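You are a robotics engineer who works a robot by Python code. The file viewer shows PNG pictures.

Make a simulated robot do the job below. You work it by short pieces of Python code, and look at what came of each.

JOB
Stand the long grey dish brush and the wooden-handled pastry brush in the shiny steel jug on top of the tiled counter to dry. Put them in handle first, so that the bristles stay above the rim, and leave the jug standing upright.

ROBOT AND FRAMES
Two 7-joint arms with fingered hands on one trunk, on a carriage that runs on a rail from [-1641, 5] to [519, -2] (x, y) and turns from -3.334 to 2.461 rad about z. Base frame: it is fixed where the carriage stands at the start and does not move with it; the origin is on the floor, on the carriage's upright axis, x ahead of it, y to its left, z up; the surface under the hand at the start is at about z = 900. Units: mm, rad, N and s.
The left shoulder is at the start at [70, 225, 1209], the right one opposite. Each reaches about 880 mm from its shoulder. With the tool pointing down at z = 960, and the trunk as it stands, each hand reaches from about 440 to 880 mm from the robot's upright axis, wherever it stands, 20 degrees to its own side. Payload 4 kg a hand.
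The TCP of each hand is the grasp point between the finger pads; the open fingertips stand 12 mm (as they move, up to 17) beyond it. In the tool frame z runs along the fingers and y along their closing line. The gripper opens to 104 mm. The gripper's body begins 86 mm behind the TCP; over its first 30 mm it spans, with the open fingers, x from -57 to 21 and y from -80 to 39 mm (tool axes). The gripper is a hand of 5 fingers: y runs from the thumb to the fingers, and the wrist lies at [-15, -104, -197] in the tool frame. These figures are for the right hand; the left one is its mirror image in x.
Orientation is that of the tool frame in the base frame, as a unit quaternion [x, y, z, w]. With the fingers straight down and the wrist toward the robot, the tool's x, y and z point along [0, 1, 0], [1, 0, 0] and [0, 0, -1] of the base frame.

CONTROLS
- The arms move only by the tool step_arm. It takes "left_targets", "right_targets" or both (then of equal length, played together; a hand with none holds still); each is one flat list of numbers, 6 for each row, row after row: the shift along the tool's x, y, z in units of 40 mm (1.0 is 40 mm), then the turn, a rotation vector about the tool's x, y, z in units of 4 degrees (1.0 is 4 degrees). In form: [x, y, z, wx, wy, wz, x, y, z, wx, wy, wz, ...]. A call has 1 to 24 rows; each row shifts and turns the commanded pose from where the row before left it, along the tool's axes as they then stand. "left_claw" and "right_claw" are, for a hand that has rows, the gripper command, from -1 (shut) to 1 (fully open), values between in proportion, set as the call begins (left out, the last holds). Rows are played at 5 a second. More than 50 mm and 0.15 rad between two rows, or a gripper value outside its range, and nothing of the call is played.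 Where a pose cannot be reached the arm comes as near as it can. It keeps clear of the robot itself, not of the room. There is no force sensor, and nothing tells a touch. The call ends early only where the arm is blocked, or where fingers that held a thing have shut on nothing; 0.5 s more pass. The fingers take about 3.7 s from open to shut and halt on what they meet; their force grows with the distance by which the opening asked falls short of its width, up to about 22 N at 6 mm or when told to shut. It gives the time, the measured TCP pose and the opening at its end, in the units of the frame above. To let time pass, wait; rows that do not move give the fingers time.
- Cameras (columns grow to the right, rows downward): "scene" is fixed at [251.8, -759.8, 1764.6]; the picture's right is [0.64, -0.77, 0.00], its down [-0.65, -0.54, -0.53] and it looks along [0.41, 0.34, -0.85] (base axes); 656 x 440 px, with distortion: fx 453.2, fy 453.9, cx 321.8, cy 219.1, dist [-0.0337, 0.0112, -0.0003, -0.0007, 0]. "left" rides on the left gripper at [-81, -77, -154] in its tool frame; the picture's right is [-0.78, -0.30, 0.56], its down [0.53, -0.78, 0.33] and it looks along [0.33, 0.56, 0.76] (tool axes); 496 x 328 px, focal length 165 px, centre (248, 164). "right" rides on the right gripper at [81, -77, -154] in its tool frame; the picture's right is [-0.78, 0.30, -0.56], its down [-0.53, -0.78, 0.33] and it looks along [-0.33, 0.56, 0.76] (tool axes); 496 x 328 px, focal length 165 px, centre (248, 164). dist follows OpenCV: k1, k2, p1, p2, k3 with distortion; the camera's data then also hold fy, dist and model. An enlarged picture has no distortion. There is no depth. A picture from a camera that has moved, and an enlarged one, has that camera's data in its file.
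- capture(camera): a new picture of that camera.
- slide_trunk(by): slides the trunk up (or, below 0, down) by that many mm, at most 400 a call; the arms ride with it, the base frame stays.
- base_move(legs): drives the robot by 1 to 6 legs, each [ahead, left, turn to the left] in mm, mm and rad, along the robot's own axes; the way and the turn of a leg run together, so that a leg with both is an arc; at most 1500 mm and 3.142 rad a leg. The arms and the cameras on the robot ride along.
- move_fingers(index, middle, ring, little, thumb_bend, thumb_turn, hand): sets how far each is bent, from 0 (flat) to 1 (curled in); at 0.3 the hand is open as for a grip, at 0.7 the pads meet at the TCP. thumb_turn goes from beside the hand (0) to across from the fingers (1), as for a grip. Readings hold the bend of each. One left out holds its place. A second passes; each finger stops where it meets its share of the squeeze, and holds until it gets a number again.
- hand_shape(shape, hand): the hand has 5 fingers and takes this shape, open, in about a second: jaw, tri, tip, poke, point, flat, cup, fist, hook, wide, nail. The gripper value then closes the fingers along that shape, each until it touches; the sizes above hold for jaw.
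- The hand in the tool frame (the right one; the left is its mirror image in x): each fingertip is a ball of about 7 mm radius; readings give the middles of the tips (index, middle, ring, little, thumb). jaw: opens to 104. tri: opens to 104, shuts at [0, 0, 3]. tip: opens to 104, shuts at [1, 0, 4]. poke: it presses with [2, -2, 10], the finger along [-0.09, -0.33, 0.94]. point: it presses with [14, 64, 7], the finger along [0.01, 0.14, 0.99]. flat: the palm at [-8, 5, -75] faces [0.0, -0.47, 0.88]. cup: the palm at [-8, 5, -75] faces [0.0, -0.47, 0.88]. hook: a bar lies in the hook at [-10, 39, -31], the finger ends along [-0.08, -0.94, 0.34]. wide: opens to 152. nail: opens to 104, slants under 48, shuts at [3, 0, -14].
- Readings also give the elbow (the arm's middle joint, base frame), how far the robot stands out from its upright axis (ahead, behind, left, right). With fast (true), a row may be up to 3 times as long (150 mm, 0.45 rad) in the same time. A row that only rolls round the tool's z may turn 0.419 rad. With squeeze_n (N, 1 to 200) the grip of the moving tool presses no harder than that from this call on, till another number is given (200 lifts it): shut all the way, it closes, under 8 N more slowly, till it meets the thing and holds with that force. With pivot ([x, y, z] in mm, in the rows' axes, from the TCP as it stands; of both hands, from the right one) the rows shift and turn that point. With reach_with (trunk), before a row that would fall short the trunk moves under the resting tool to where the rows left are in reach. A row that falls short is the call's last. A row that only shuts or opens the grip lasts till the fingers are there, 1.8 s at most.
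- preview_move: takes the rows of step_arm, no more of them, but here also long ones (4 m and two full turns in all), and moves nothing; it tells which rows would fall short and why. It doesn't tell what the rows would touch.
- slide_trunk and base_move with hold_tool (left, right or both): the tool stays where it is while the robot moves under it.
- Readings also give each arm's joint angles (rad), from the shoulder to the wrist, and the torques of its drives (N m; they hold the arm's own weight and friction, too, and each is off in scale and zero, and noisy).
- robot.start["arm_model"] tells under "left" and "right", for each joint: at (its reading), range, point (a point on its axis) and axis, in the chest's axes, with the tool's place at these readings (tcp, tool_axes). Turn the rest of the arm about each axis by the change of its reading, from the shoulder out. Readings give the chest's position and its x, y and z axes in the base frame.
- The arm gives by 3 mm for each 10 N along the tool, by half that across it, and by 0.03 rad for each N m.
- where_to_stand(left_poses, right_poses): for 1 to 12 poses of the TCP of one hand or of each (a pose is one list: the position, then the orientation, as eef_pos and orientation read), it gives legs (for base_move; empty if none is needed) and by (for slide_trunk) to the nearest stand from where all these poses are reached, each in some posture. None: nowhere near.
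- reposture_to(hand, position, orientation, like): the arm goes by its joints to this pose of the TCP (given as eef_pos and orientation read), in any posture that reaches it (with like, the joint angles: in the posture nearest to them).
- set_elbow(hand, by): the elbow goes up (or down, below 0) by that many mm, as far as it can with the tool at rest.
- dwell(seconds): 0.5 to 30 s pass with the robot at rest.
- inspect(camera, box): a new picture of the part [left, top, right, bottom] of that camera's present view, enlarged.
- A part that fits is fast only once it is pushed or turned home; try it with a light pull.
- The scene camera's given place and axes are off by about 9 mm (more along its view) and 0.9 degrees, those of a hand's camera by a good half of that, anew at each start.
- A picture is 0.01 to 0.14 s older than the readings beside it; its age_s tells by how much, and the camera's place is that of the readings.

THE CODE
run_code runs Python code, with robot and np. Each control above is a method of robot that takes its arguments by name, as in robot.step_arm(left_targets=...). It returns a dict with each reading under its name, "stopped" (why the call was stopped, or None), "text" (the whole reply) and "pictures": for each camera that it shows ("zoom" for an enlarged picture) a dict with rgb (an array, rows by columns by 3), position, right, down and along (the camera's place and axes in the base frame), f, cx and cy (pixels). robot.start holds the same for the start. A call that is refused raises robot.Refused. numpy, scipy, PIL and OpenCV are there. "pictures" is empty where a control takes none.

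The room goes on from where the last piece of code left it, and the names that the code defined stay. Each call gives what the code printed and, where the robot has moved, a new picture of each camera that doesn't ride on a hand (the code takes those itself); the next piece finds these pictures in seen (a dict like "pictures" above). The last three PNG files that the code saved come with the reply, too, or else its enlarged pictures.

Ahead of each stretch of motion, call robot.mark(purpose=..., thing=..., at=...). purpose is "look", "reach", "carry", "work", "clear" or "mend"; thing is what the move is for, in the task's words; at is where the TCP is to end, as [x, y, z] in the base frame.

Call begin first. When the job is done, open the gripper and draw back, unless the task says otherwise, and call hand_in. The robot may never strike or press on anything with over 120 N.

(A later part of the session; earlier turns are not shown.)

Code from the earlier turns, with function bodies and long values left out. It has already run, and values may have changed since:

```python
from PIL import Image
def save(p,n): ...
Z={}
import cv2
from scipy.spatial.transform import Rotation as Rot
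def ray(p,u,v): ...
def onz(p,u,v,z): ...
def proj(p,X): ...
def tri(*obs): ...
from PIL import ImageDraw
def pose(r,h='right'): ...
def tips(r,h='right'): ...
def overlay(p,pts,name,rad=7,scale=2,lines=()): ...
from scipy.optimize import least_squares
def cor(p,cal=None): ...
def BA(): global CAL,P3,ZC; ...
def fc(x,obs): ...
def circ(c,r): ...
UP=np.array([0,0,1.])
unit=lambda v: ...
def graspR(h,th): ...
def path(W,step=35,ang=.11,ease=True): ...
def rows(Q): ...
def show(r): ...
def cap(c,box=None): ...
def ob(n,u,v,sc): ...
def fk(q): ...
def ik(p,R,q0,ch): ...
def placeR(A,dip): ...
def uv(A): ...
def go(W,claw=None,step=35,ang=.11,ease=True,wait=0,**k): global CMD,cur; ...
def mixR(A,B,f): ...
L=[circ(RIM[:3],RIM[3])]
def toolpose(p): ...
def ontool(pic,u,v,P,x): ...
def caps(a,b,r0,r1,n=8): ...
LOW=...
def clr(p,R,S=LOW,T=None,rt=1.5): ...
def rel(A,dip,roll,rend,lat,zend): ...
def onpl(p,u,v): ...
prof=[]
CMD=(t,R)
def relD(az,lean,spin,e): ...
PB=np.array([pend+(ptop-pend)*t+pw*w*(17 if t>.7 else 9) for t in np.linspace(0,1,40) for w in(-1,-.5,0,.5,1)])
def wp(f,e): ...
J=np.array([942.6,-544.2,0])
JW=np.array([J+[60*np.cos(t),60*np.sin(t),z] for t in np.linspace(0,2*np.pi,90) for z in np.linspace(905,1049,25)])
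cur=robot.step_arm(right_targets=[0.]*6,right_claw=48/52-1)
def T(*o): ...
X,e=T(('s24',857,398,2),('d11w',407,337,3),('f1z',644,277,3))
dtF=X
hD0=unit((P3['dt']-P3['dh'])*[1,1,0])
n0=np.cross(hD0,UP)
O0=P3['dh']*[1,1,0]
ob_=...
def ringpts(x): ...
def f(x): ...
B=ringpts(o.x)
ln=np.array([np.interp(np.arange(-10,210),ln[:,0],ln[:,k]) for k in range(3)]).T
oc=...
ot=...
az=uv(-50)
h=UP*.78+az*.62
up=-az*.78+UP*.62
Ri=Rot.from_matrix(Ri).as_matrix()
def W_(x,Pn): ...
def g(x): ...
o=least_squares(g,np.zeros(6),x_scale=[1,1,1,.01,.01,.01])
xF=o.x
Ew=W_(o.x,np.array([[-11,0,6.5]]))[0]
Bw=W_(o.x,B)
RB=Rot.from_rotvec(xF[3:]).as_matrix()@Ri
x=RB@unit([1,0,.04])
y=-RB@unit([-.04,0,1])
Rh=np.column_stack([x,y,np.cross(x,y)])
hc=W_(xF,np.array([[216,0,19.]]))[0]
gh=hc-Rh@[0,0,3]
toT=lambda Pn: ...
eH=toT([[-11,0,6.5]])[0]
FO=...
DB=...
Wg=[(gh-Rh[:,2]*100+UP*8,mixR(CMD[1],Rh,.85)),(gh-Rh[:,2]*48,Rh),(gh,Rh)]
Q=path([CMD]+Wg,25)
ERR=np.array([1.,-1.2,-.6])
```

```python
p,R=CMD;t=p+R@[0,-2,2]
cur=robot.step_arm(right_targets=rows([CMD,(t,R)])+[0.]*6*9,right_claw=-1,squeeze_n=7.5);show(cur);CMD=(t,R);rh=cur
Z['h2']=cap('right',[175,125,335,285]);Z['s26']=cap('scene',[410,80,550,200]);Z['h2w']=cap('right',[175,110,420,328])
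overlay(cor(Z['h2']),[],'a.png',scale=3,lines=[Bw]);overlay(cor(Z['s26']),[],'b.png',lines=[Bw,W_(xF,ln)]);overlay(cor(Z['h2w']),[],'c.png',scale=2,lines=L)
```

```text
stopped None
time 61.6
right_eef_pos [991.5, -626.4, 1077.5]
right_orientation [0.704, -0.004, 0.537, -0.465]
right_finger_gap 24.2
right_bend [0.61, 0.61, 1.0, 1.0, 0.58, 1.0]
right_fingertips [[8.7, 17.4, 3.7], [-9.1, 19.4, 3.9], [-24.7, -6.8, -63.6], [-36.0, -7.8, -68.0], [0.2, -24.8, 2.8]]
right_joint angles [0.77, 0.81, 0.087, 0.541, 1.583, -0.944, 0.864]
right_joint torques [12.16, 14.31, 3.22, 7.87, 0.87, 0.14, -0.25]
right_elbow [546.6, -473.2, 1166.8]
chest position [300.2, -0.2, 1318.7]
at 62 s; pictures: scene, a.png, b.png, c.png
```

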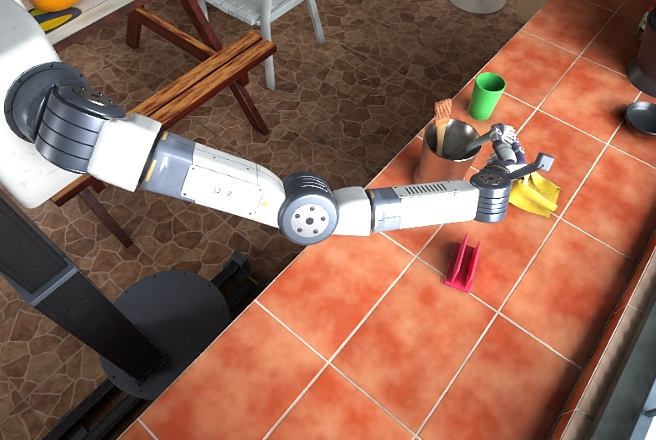

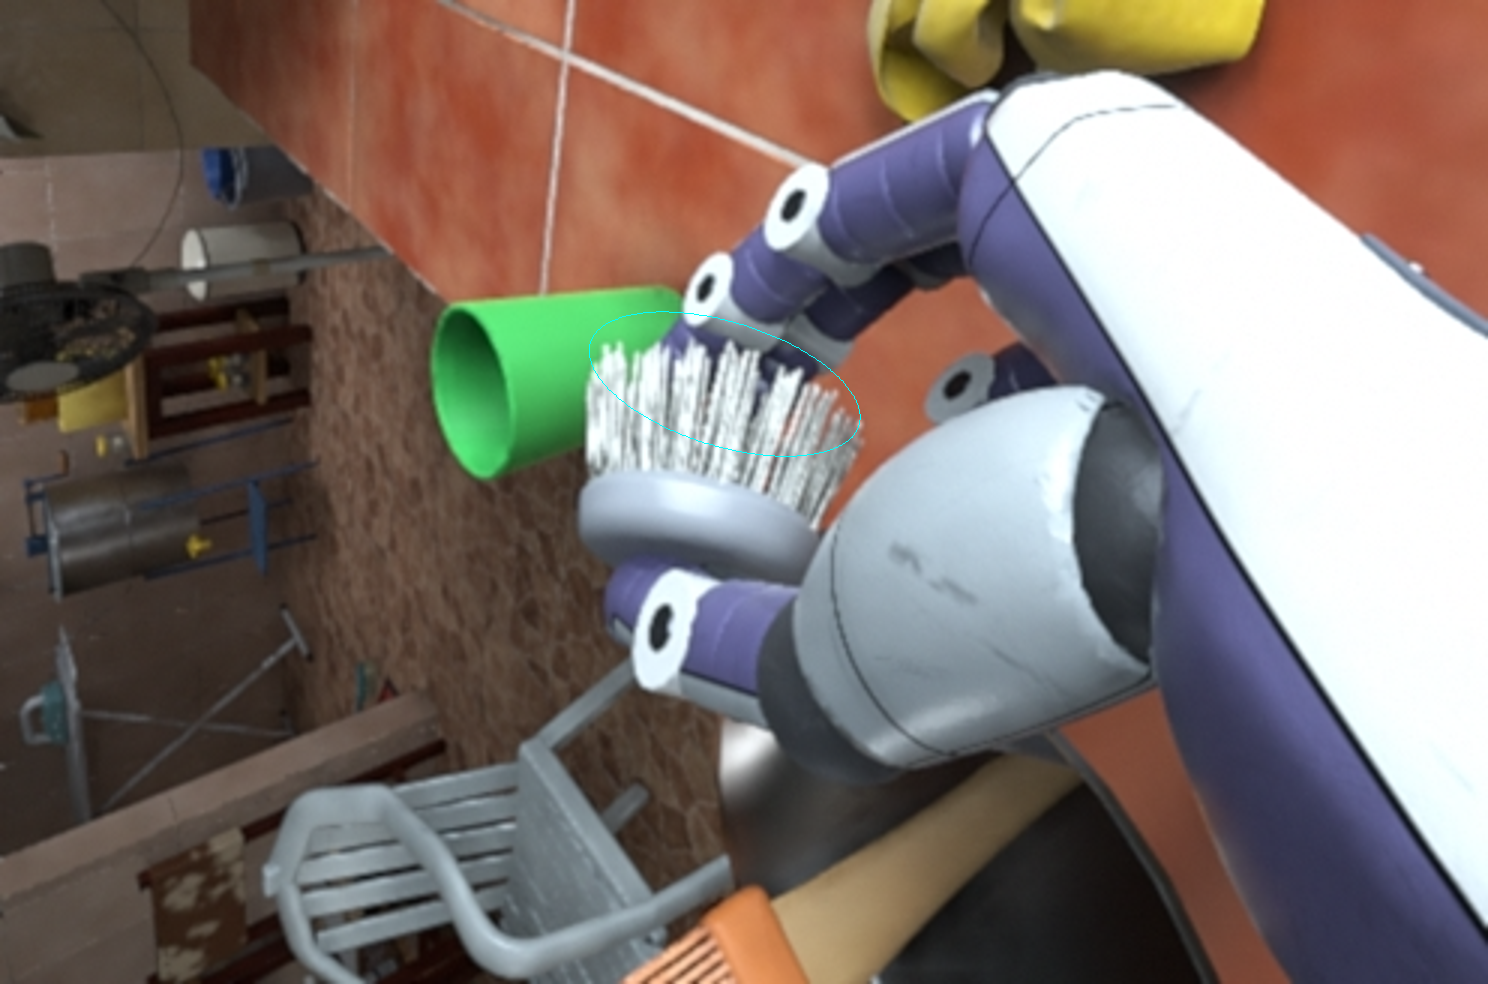

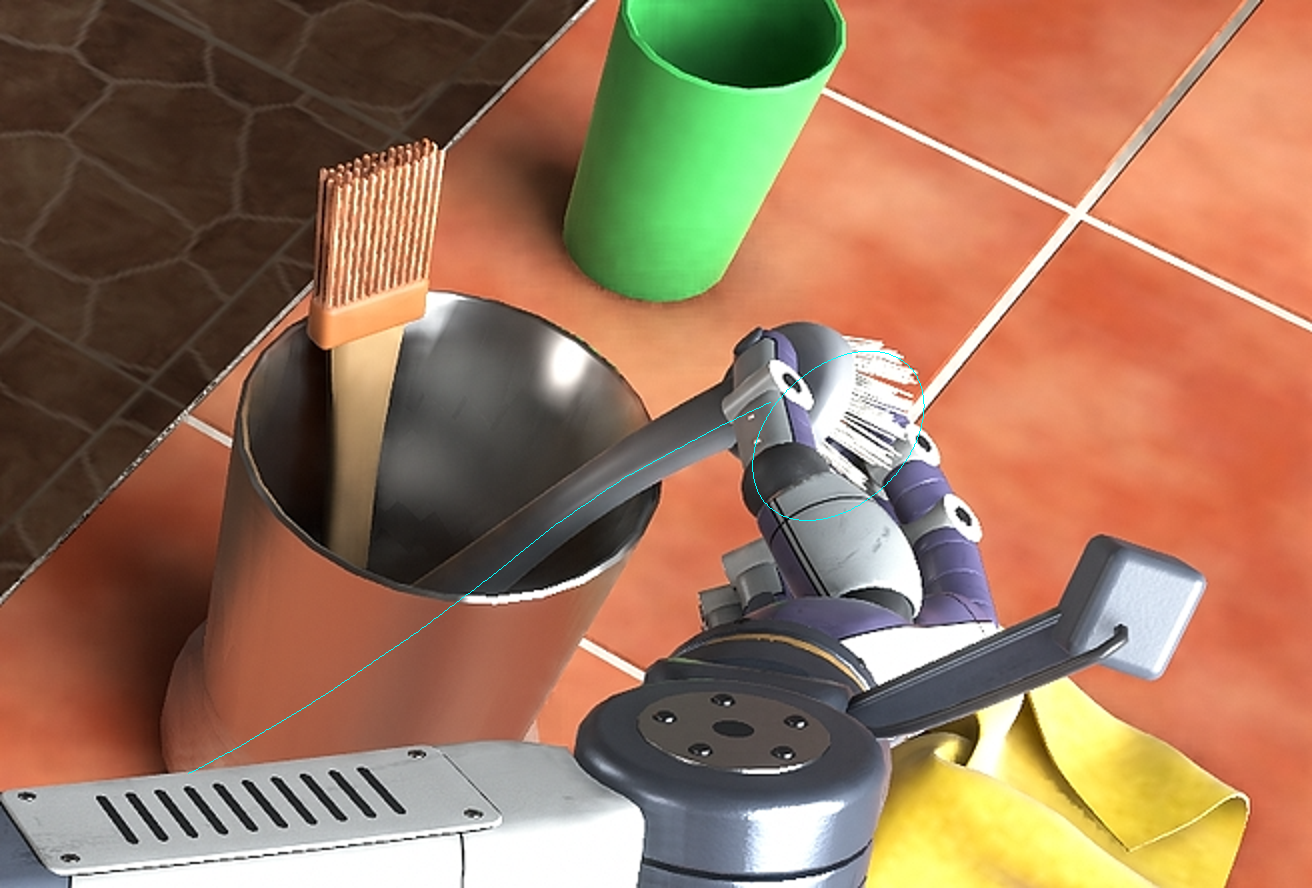

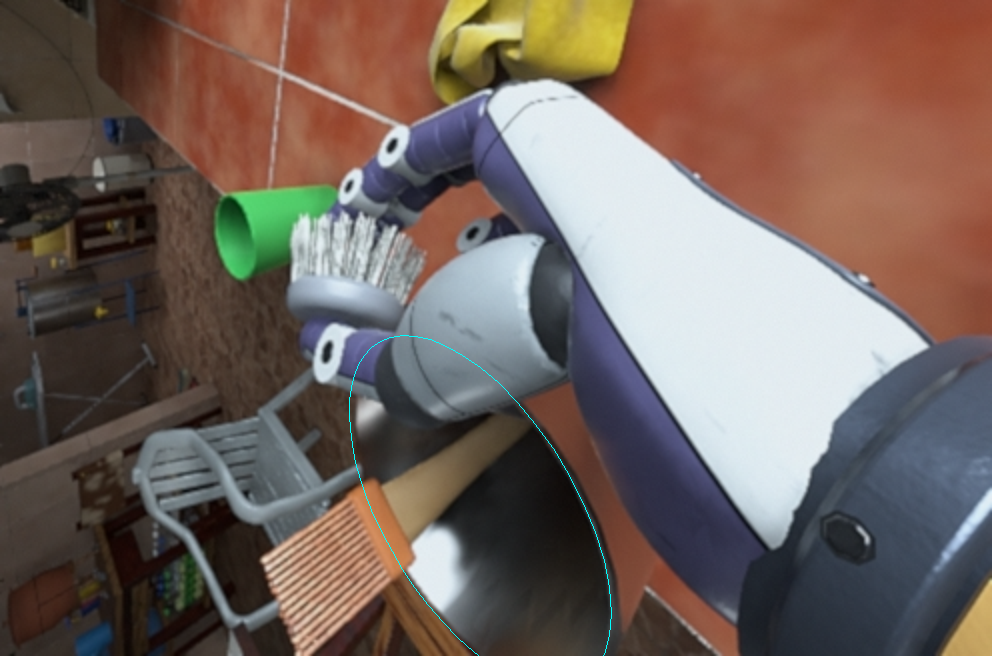

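```python
for k,(n,box,sc) in enumerate([('s24',(255,165,500,300),5),('f1z',(190,45,300,170),8),('d11w',(105,65,260,230),6)]):
    c=cor(Z[n]);im=Image.fromarray(c['rgb'].astype('uint8')).point(lambda v:int(255*(v/255)**.7)).crop(box);im=im.resize((im.width*sc,im.height*sc),Image.BICUBIC);d=ImageDraw.Draw(im)
    for X in W_(xF,ln[::10]):
        u,v=(proj(c,X)+.5-box[:2])*sc;d.ellipse([u-2,v-2,u+2,v+2],fill=(0,255,0))
    im.save('abc'[k]+'.png')
```

```text
at 62 s; pictures: a.png, b.png, c.png
```

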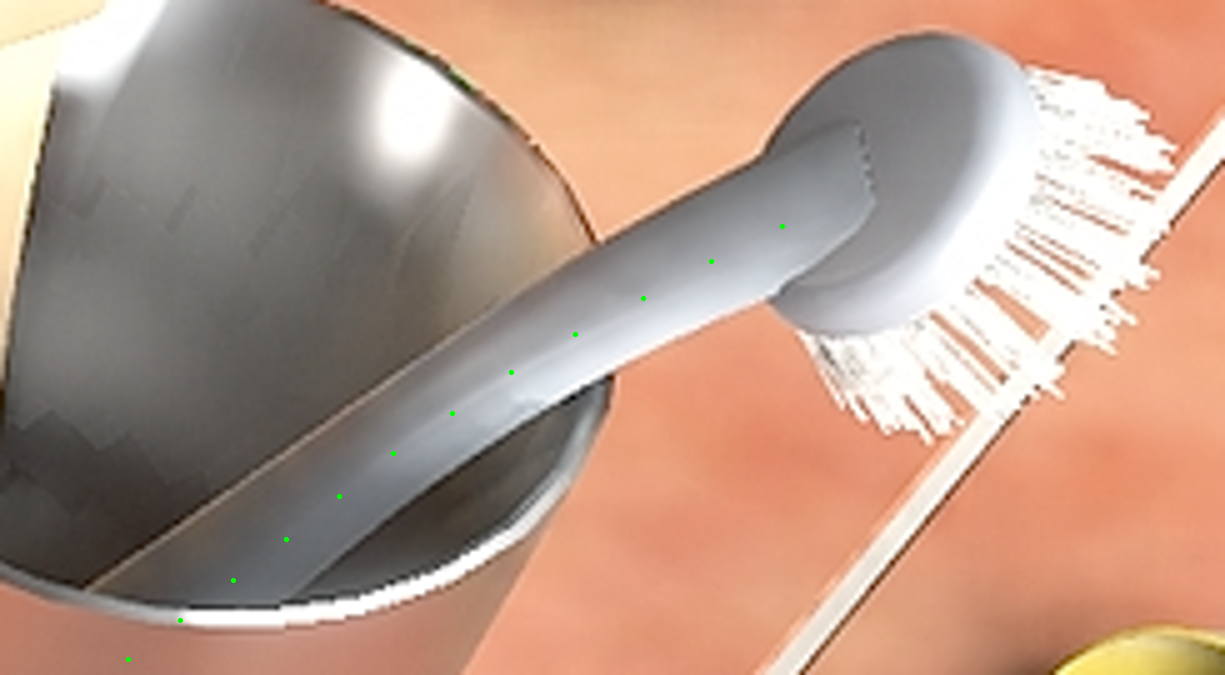

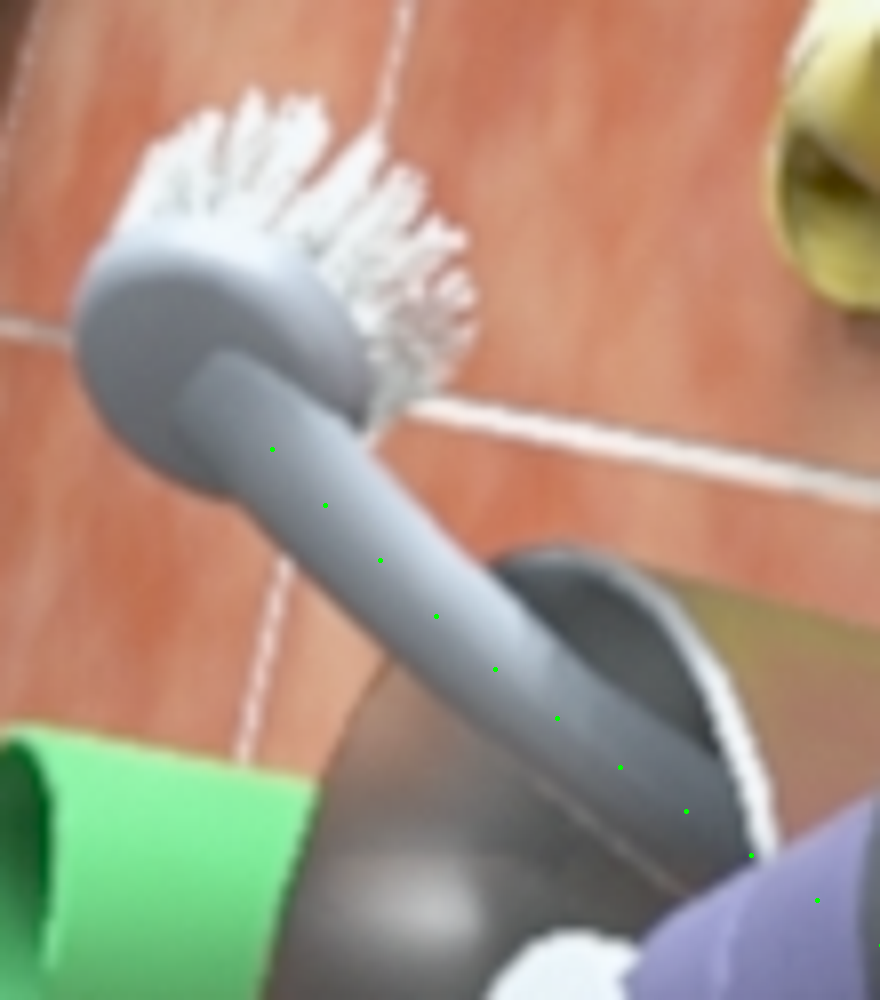

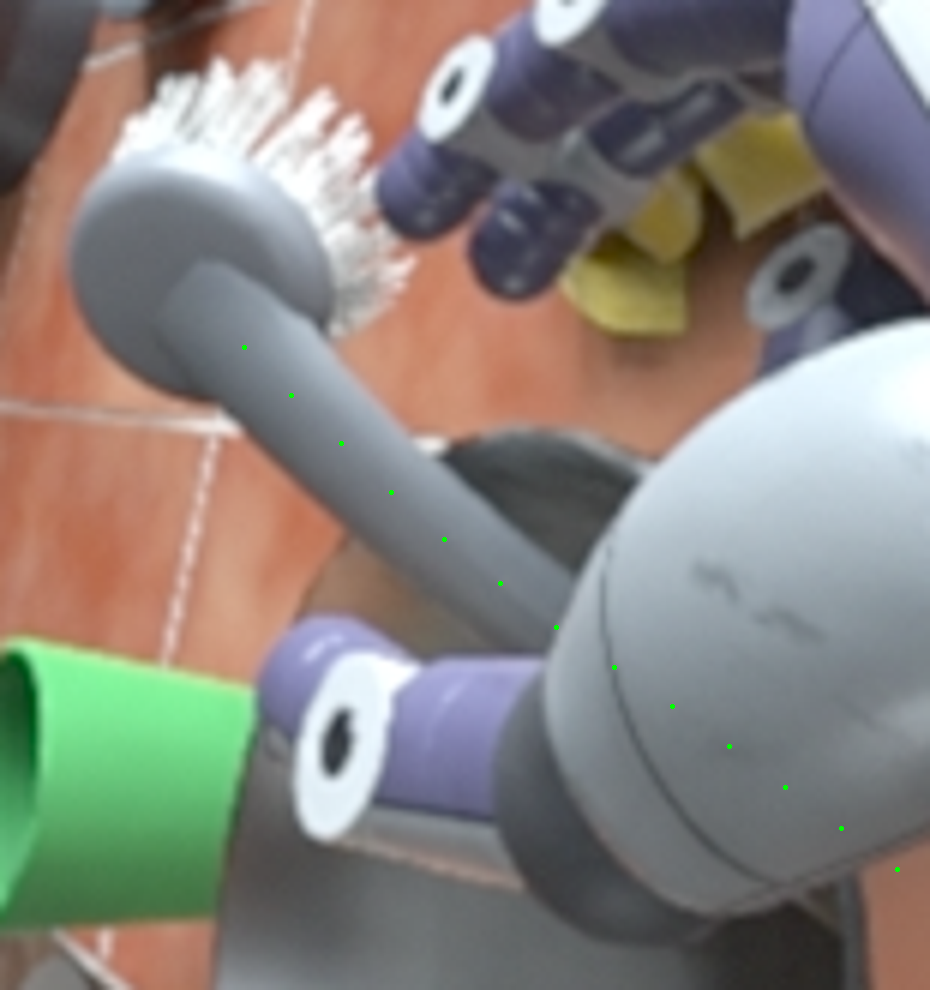

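```python
oc=[('s24',255+u/5,165+v/5,1) for u,v in[(632,300),(505,370),(385,447),(272,527),(222,566)]]+[('f1z',190+u/8,45+v/8,1) for u,v in[(328,503),(440,612),(558,720),(682,815)]]+[('d11w',105+u/6,65+v/6,1) for u,v in[(293,394),(392,492),(500,585)]]
ot+=[('h1',u,v,3) for u,v in[(592,385),(615,342),(690,343),(745,350),(800,375),(835,395),(865,440)]]
def g2_(x):
    e=W_(x,np.array([[-11,0,6.5]]))[0];return g(x)+[(e[2]-905)/2,(np.linalg.norm((e-J)[:2])-54)/3]
o=least_squares(g2_,xF,x_scale=[1,1,1,.01,.01,.01]);print(o.fun);xG=o.x
Ew=W_(xG,np.array([[-11,0,6.5]]))[0];RB=Rot.from_rotvec(xG[3:]).as_matrix()@Ri
p,R=pose(cur);print('end',Ew-J,'low bristle',W_(xG,B)[:,2].min(),'b in tool',-100*R.T@RB[:,2],'hc',R.T@(W_(xG,np.array([[215,0,19.]]))[0]-p))
sh=np.array([0,-1.5,0]) # the head rose a little in closing
eD=R.T@(Ew-p);nk=R.T@(W_(xG,ln[[148]])[0]-p)+sh*.66;bD=-R.T@RB[:,2]
lnT=(W_(xG,ln)-p)@R+np.linspace(0,1,len(ln))[:,None]*sh
print(eD,nk)
AZ=-55;FH=relD(AZ,9.5,0,J+uv(AZ)*24+UP*905)
Xl=FH[0]+lnT@FH[1].T;k=np.argmin(abs(Xl[:,2]-1049));print(FH[0],'r at rim',np.linalg.norm((Xl[k]-J)[:2]),'u az',np.degrees(np.arctan2(FH[1][1,2],FH[1][0,2])))
def wq(f,e):
    Rm=mixR(R,FH[1],f);return J+np.array(e,float)-Rm@eD,Rm
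Wh=[wq(.25,[-30,19,912]),wq(.65,[-10,-6,914]),FH]
HB=np.c_[lnT[::5],np.full(len(lnT[::5]),12)]
for q in path([(p,R)]+Wh,15,.06):
    Xl=q[0]+lnT@q[1].T;k=np.argmin(abs(Xl[:,2]-1049));print((q[0]+q[1]@eD-J).round(),np.linalg.norm((Xl[k]-J)[:2]).round(),clr(*q,HB,PB,4).round(),clr(*q,np.r_[LOW,FO],JW).round(),clr(*q,np.r_[LOW,FO],PB,6).round())
```

```text
[-1.6  0.9  1.1  0.4  0.4  0.2  1.2  1.2  1.1  1.3  0.7  0.2  0.6  0.4
  0.3  2.   0.1  0.7  0.9  0.2  1.   0.4  0.3  0.3  0.2  0.6  1.3  0.5
  0.8  0.3  0.6 -0.1 -0.3]
end [-41.6  33.  904.8] low bristle 1048.7393982795957 b in tool [ -2.8 100.   -0.4] hc [-0.1 -2.5 -0.2]
[-226.4    3.7    4.6] [-76.8 -15.9   1.5]
[ 992.4 -615.  1122.6] r at rim 48.537025388703746 u az 35.603156785844476
[-42.  33. 905.] 46.0 20.0 25.0 92.0
[-39.  30. 907.] 44.0 20.0 26.0 93.0
[-33.  23. 911.] 41.0 18.0 28.0 94.0
[-27.  15. 913.] 40.0 16.0 31.0 94.0
[-21.   8. 915.] 41.0 15.0 34.0 95.0
[-15.  -0. 915.] 43.0 15.0 38.0 96.0
[ -8.  -8. 913.] 46.0 17.0 40.0 95.0
[  0. -14. 910.] 48.0 17.0 40.0 91.0
[  9. -18. 907.] 48.0 16.0 37.0 85.0
[ 14. -20. 905.] 49.0 17.0 36.0 81.0
at 62 s; pictures: none, as the robot has not moved
```

```python
dp=CMD[0]-p;dR=CMD[1]@R.T
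robot.mark(purpose='mend',thing='long grey dish brush',at=FH[0].tolist())
go([(a+dp,dR@b) for a,b in Wh],step=15,ang=.06,squeeze_n=12)
pp,RR=pose(cur);Xl=pp+lnT@RR.T;print(pp+RR@eD-J)
Z['h3']=cap('right',[175,125,335,285]);Z['s27']=cap('scene',[410,80,550,200]);Z['h3w']=cap('right',[175,110,420,328])
overlay(cor(Z['h3']),[],'a.png',scale=3,lines=[Xl]);overlay(cor(Z['s27']),[],'b.png',lines=[Xl]);overlay(cor(Z['h3w']),[],'c.png',scale=3,lines=L+[Xl])
```

```text
stopped None
time 63.8
right_eef_pos [992.3, -614.6, 1123.4]
right_orientation [0.704, 0.117, 0.627, -0.314]
right_finger_gap 24.9
right_bend [0.62, 0.61, 1.0, 1.0, 0.58, 1.0]
right_fingertips [[8.7, 17.4, 3.7], [-9.1, 19.4, 3.9], [-25.6, -4.1, -64.6], [-37.4, -4.8, -70.5], [-0.3, -24.7, 2.5]]
right_joint angles [0.517, 0.784, 0.192, 0.939, 1.597, -0.639, 0.721]
right_joint torques [11.48, 16.49, 4.5, 8.09, 0.8, 0.55, -0.35]
right_elbow [508.5, -465.5, 1121.8]
chest position [300.2, -0.1, 1319.3]
tips [[1006.6 -627.9 1126.5]
 [1004.6 -625.3 1108.9]
 [ 933.  -643.6 1101.3]
 [ 925.6 -643.8 1090.3]
 [ 980.5 -593.9 1130.4]]
err [ 0.4 -1.8 -1.8] [-0.   0.2  0.3]
[ 13.1 -18.8 906. ]
at 64 s; pictures: scene, a.png, b.png, c.png
```

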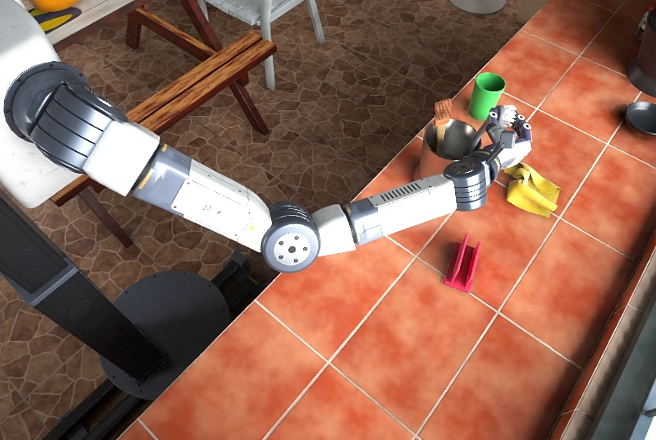

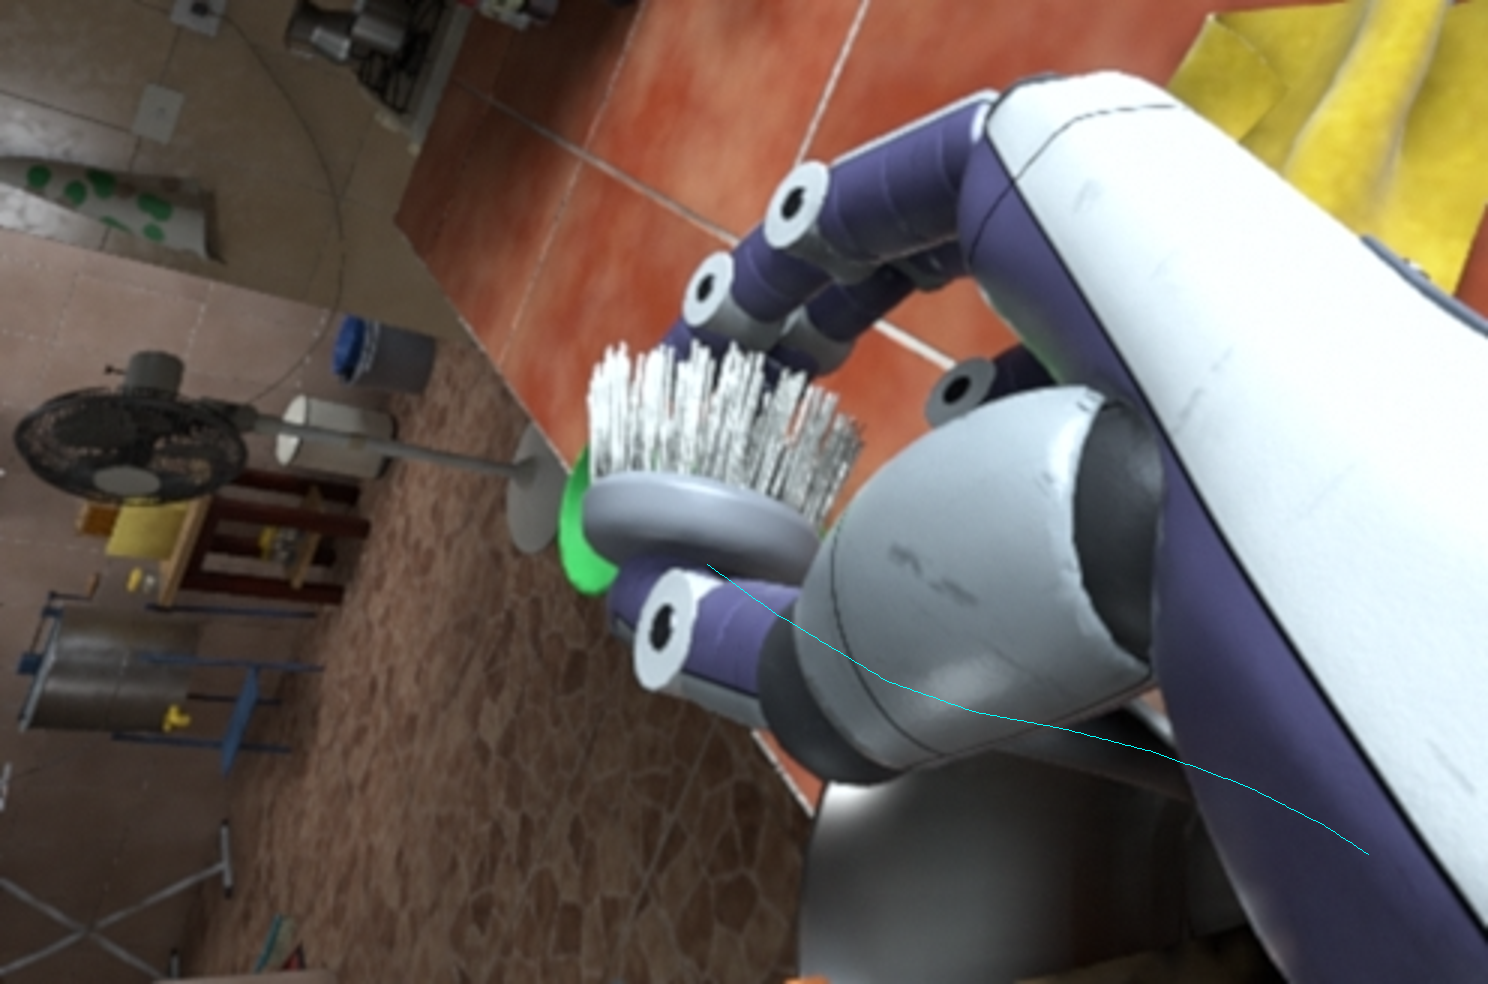

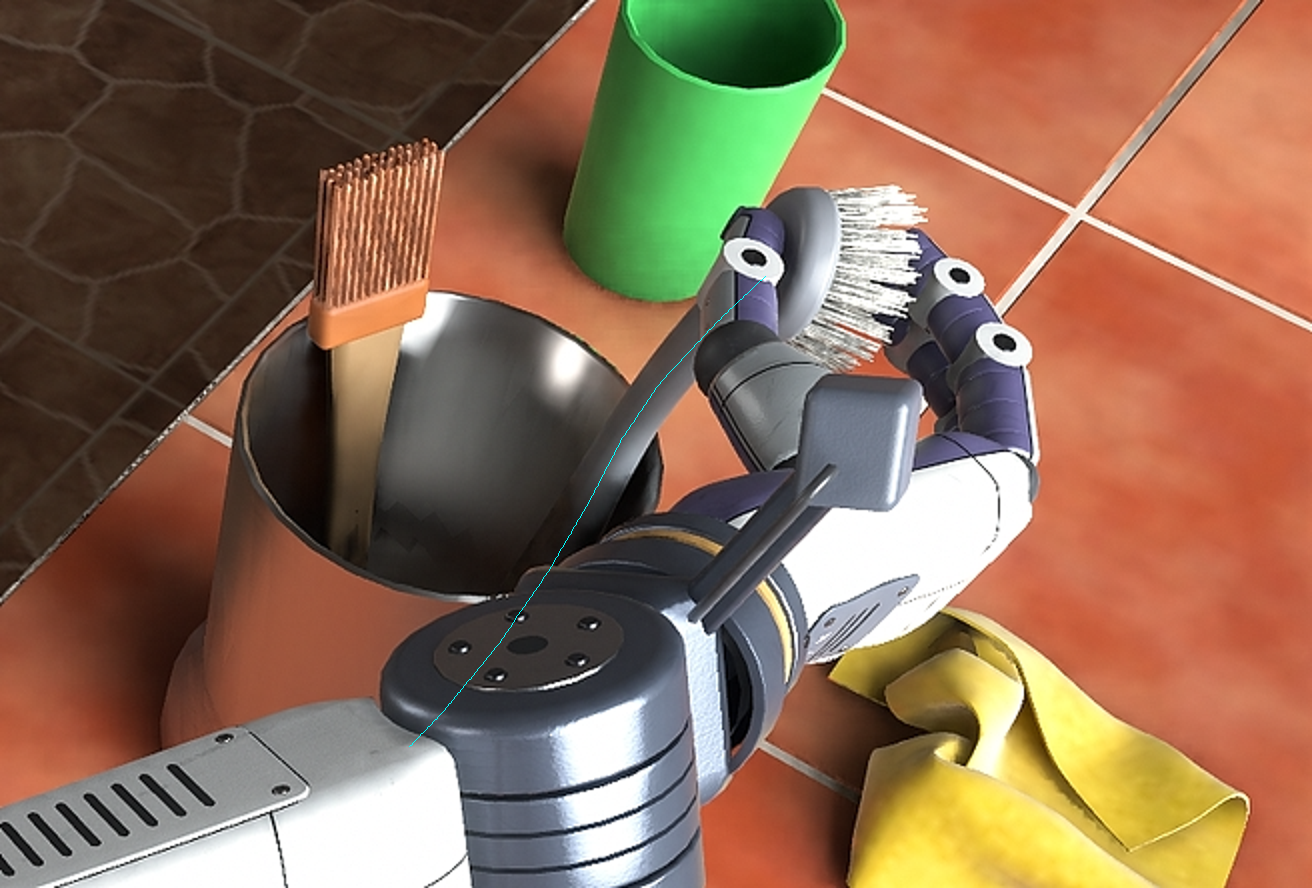

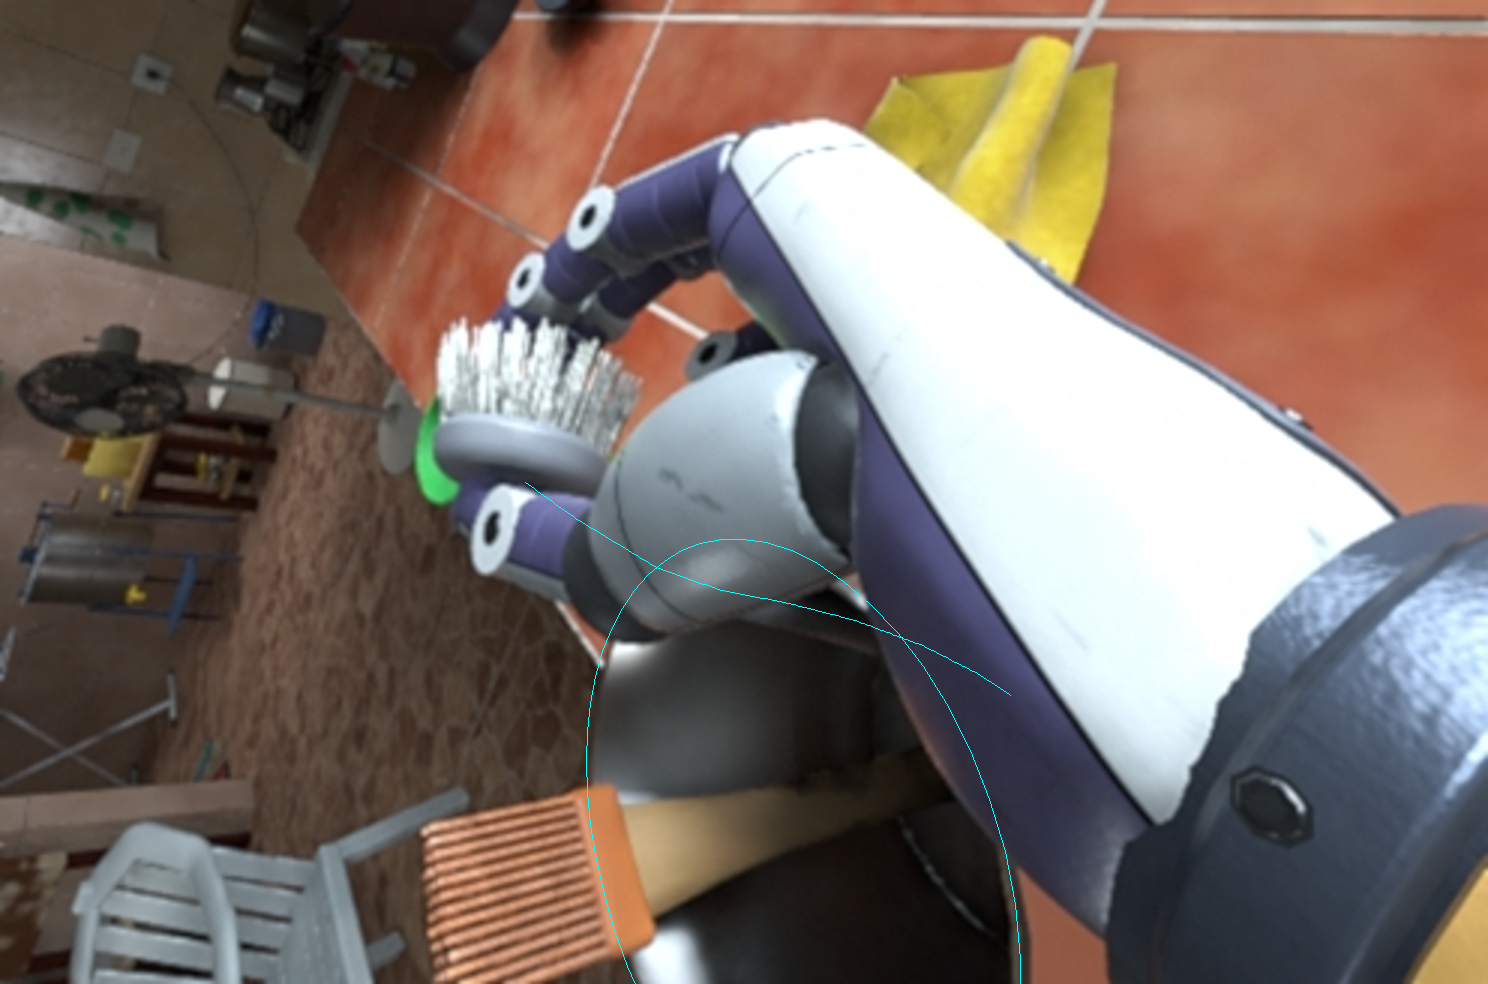

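```python
t=CMD[0]+uv(AZ)*3-UP*3.5
robot.mark(purpose='mend',thing='long grey dish brush',at=t.tolist())
go([(t,CMD[1])],step=3)
Z['h4']=cap('right',[175,125,335,285]);overlay(cor(Z['h4']),[],'a.png',scale=2)
robot.mark(purpose='clear',thing='long grey dish brush',at=(t-CMD[1][:,2]*150+UP*30).tolist())
cur=robot.step_arm(right_targets=[0.]*6,right_claw=64/52-1);show(cur)
pp,RR=pose(cur);Xl=pp+lnT@RR.T
Z['s28']=cap('scene',[410,80,550,200]);Z['h5w']=cap('right',[175,110,420,328])
overlay(cor(Z['s28']),[],'b.png',lines=[Xl]);overlay(cor(Z['h5w']),[],'c.png',scale=3,lines=[Xl])
```

```text
stopped None
time 64.7
right_eef_pos [994.7, -614.9, 1120.8]
right_orientation [0.703, 0.116, 0.627, -0.314]
right_finger_gap 24.9
right_bend [0.62, 0.61, 1.0, 1.0, 0.58, 1.0]
right_fingertips [[8.7, 17.4, 3.7], [-8.2, 18.3, 4.1], [-25.6, -4.1, -64.6], [-37.4, -4.8, -70.5], [0.6, -23.4, 3.1]]
right_joint angles [0.532, 0.775, 0.195, 0.911, 1.607, -0.646, 0.691]
right_joint torques [12.67, 16.45, 4.53, 7.75, 0.75, 0.53, -0.33]
right_elbow [509.8, -465.3, 1123.5]
chest position [300.2, -0.1, 1319.3]
tips [[1009.  -628.2 1123.9]
 [1006.7 -624.8 1107.5]
 [ 935.4 -643.8 1098.6]
 [ 928.  -643.9 1087.6]
 [ 984.3 -595.1 1128.3]]
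err [ 1.1  0.3 -0.9] [0.1 0.2 0.2]
stopped None
time 66.1
right_eef_pos [994.7, -615.2, 1121.0]
right_orientation [0.703, 0.116, 0.627, -0.314]
right_finger_gap 62.4
right_bend [0.45, 0.45, 0.95, 0.97, 0.47, 0.99]
right_fingertips [[9.1, 39.5, 4.3], [-7.6, 38.6, 5.1], [-25.5, -6.8, -55.9], [-37.3, -8.8, -62.1], [0.4, -40.0, 3.2]]
right_joint angles [0.534, 0.775, 0.195, 0.909, 1.607, -0.646, 0.691]
right_joint torques [11.36, 16.32, 4.61, 7.76, 0.65, 0.39, -0.37]
right_elbow [509.8, -465.3, 1123.5]
chest position [300.1, -0.1, 1319.3]
at 66 s; pictures: scene, a.png, b.png, c.png
```

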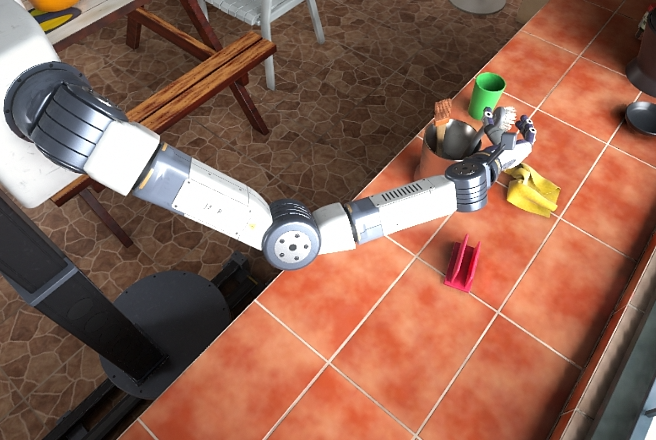

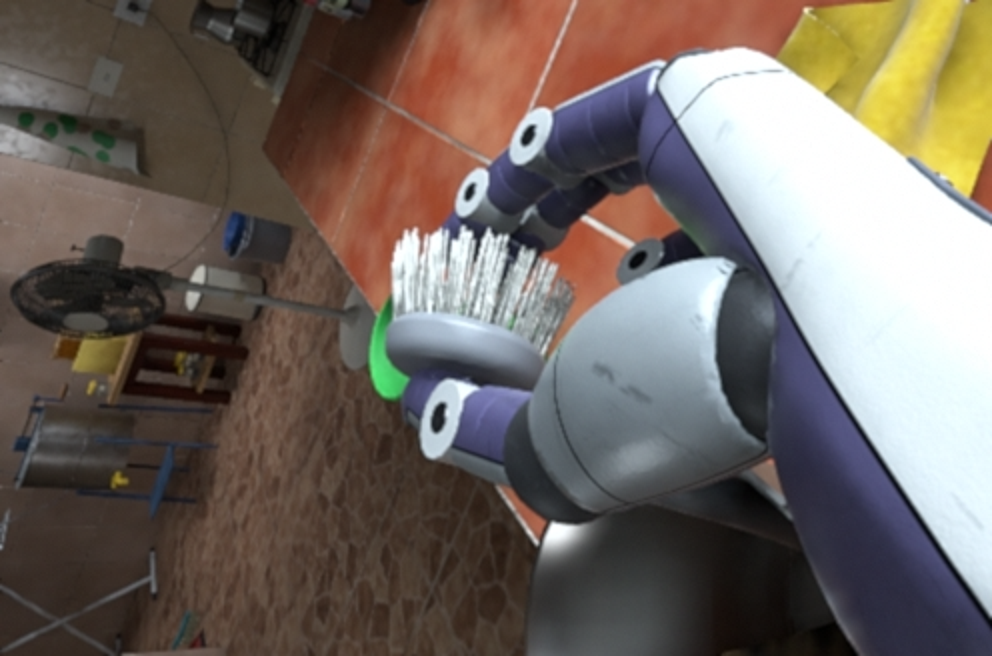

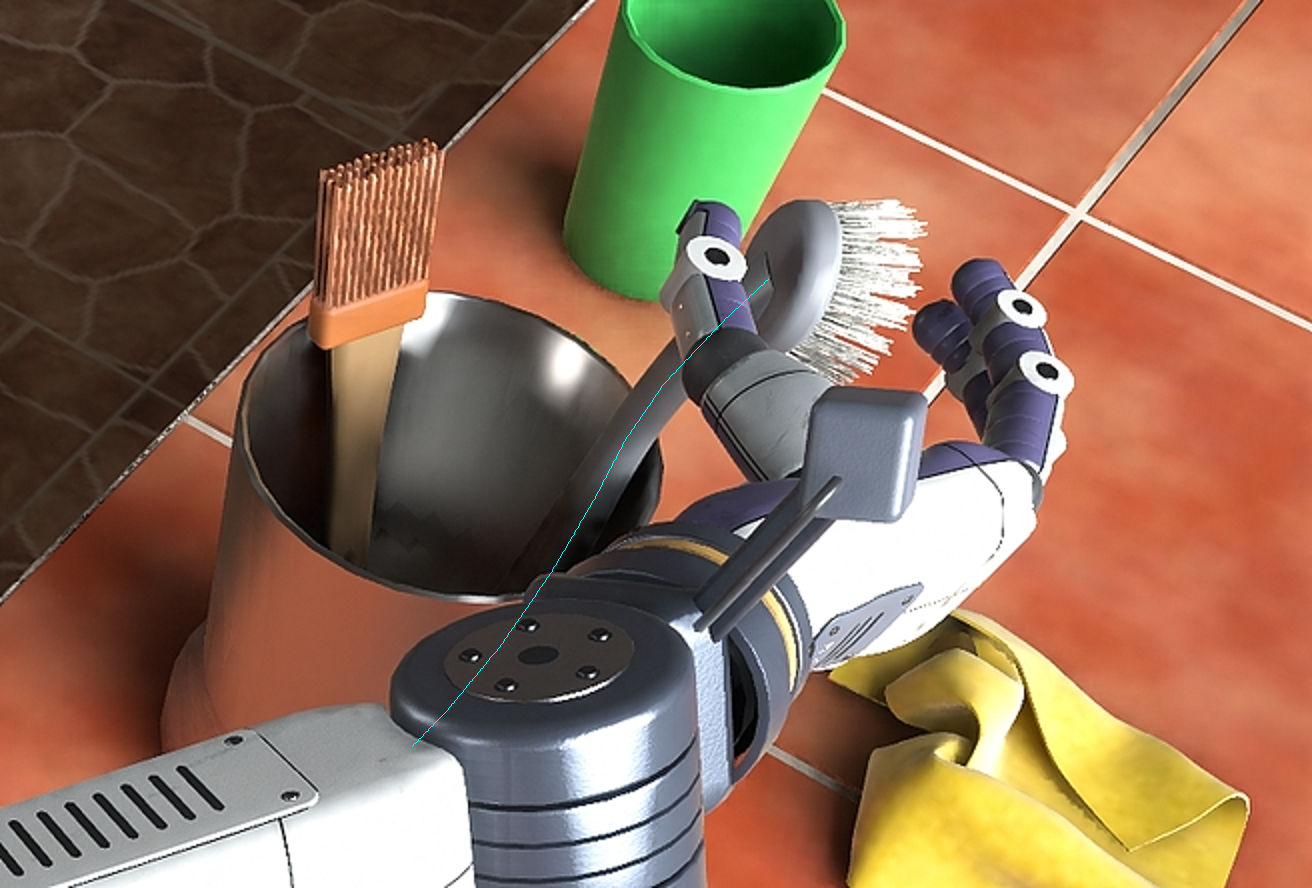

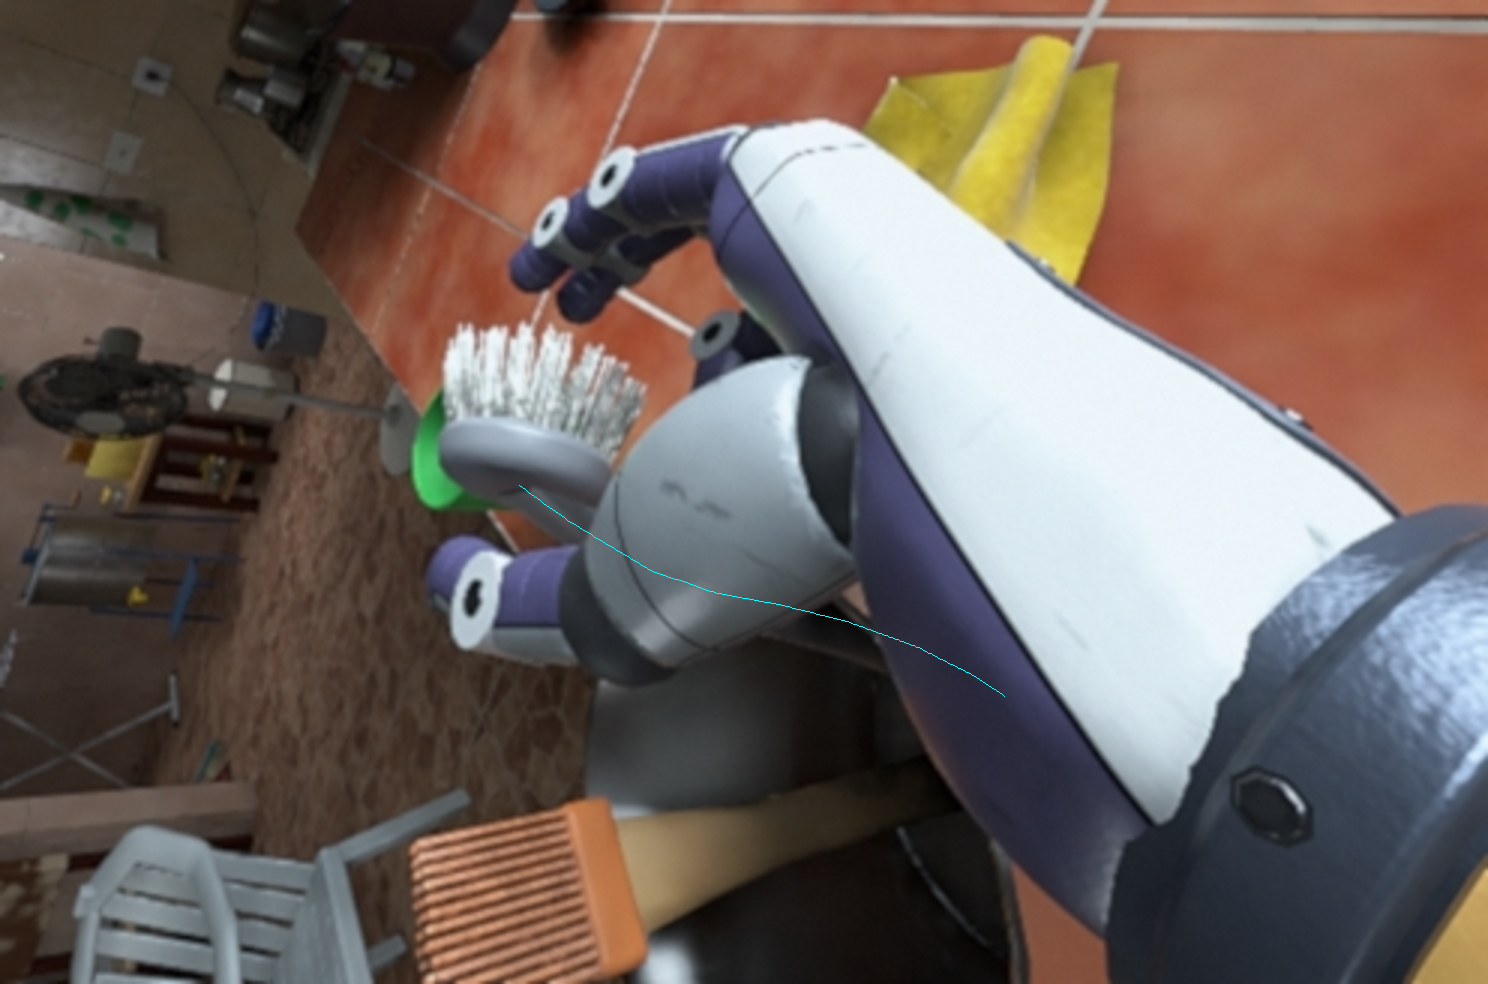

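```python
p,R=CMD;u=unit(R[:,2]*[1,1,0]);t=p-u*90+[-100,0,50]
robot.mark(purpose='clear',thing='long grey dish brush',at=t.tolist())
go([(p-u*55+UP*5,R),(t,R)],claw=1,step=25)
Z['s29']=cap('scene',[410,80,550,200])
robot.dwell(seconds=3)
Z['s30']=cap('scene',[410,80,550,200]);m=proj(cor(cap('right')),J+UP*1050)
Z['f2']=cap('right',[m[0]-85,m[1]-70,m[0]+75,min(328,m[1]+70)])
a,b=[cv2.cvtColor(Z[n]['rgb'].astype('uint8'),cv2.COLOR_RGB2GRAY).astype('float32') for n in('s29','s30')]
print('shift px',cv2.phaseCorrelate(a[90:200,360:470].copy(),b[90:200,360:470].copy()),cv2.phaseCorrelate(a[60:180,140:240].copy(),b[60:180,140:240].copy()))
overlay(cor(Z['s29']),[],'a.png');overlay(cor(Z['s30']),[],'b.png',lines=L);overlay(cor(Z['f2']),[],'c.png',scale=3)
```

```text
stopped None
time 68.4
right_eef_pos [823.0, -667.2, 1170.5]
right_orientation [0.704, 0.115, 0.627, -0.313]
right_finger_gap 97.1
right_bend [0.31, 0.3, 0.95, 0.96, 0.34, 0.97]
right_fingertips [[9.2, 57.3, 4.1], [-8.6, 59.0, 4.6], [-24.5, -7.6, -54.7], [-37.3, -8.8, -62.1], [-0.3, -58.3, 1.2]]
right_joint angles [-0.122, 0.901, 0.723, 1.339, 1.742, -0.791, 0.85]
right_joint torques [5.24, 21.03, 6.44, 5.78, 0.75, 0.47, -0.39]
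right_elbow [362.6, -499.8, 1117.5]
chest position [300.3, -0.1, 1318.5]
tips [[ 859.8 -711.5 1162.2]
 [ 857.8 -708.4 1144.7]
 [ 769.8 -687.6 1150.3]
 [ 760.8 -688.1 1138.6]
 [ 791.6 -621.1 1187.5]]
err [ 2.5  0.6 -1.2] [0.  0.3 0.1]
shift px ((-0.014813813783788987, -0.007603637281476949), 0.9981891137692663) ((0.013952854187103014, -0.02761239986452324), 0.9958939311901728)
at 71 s; pictures: scene, a.png, b.png, c.png
```

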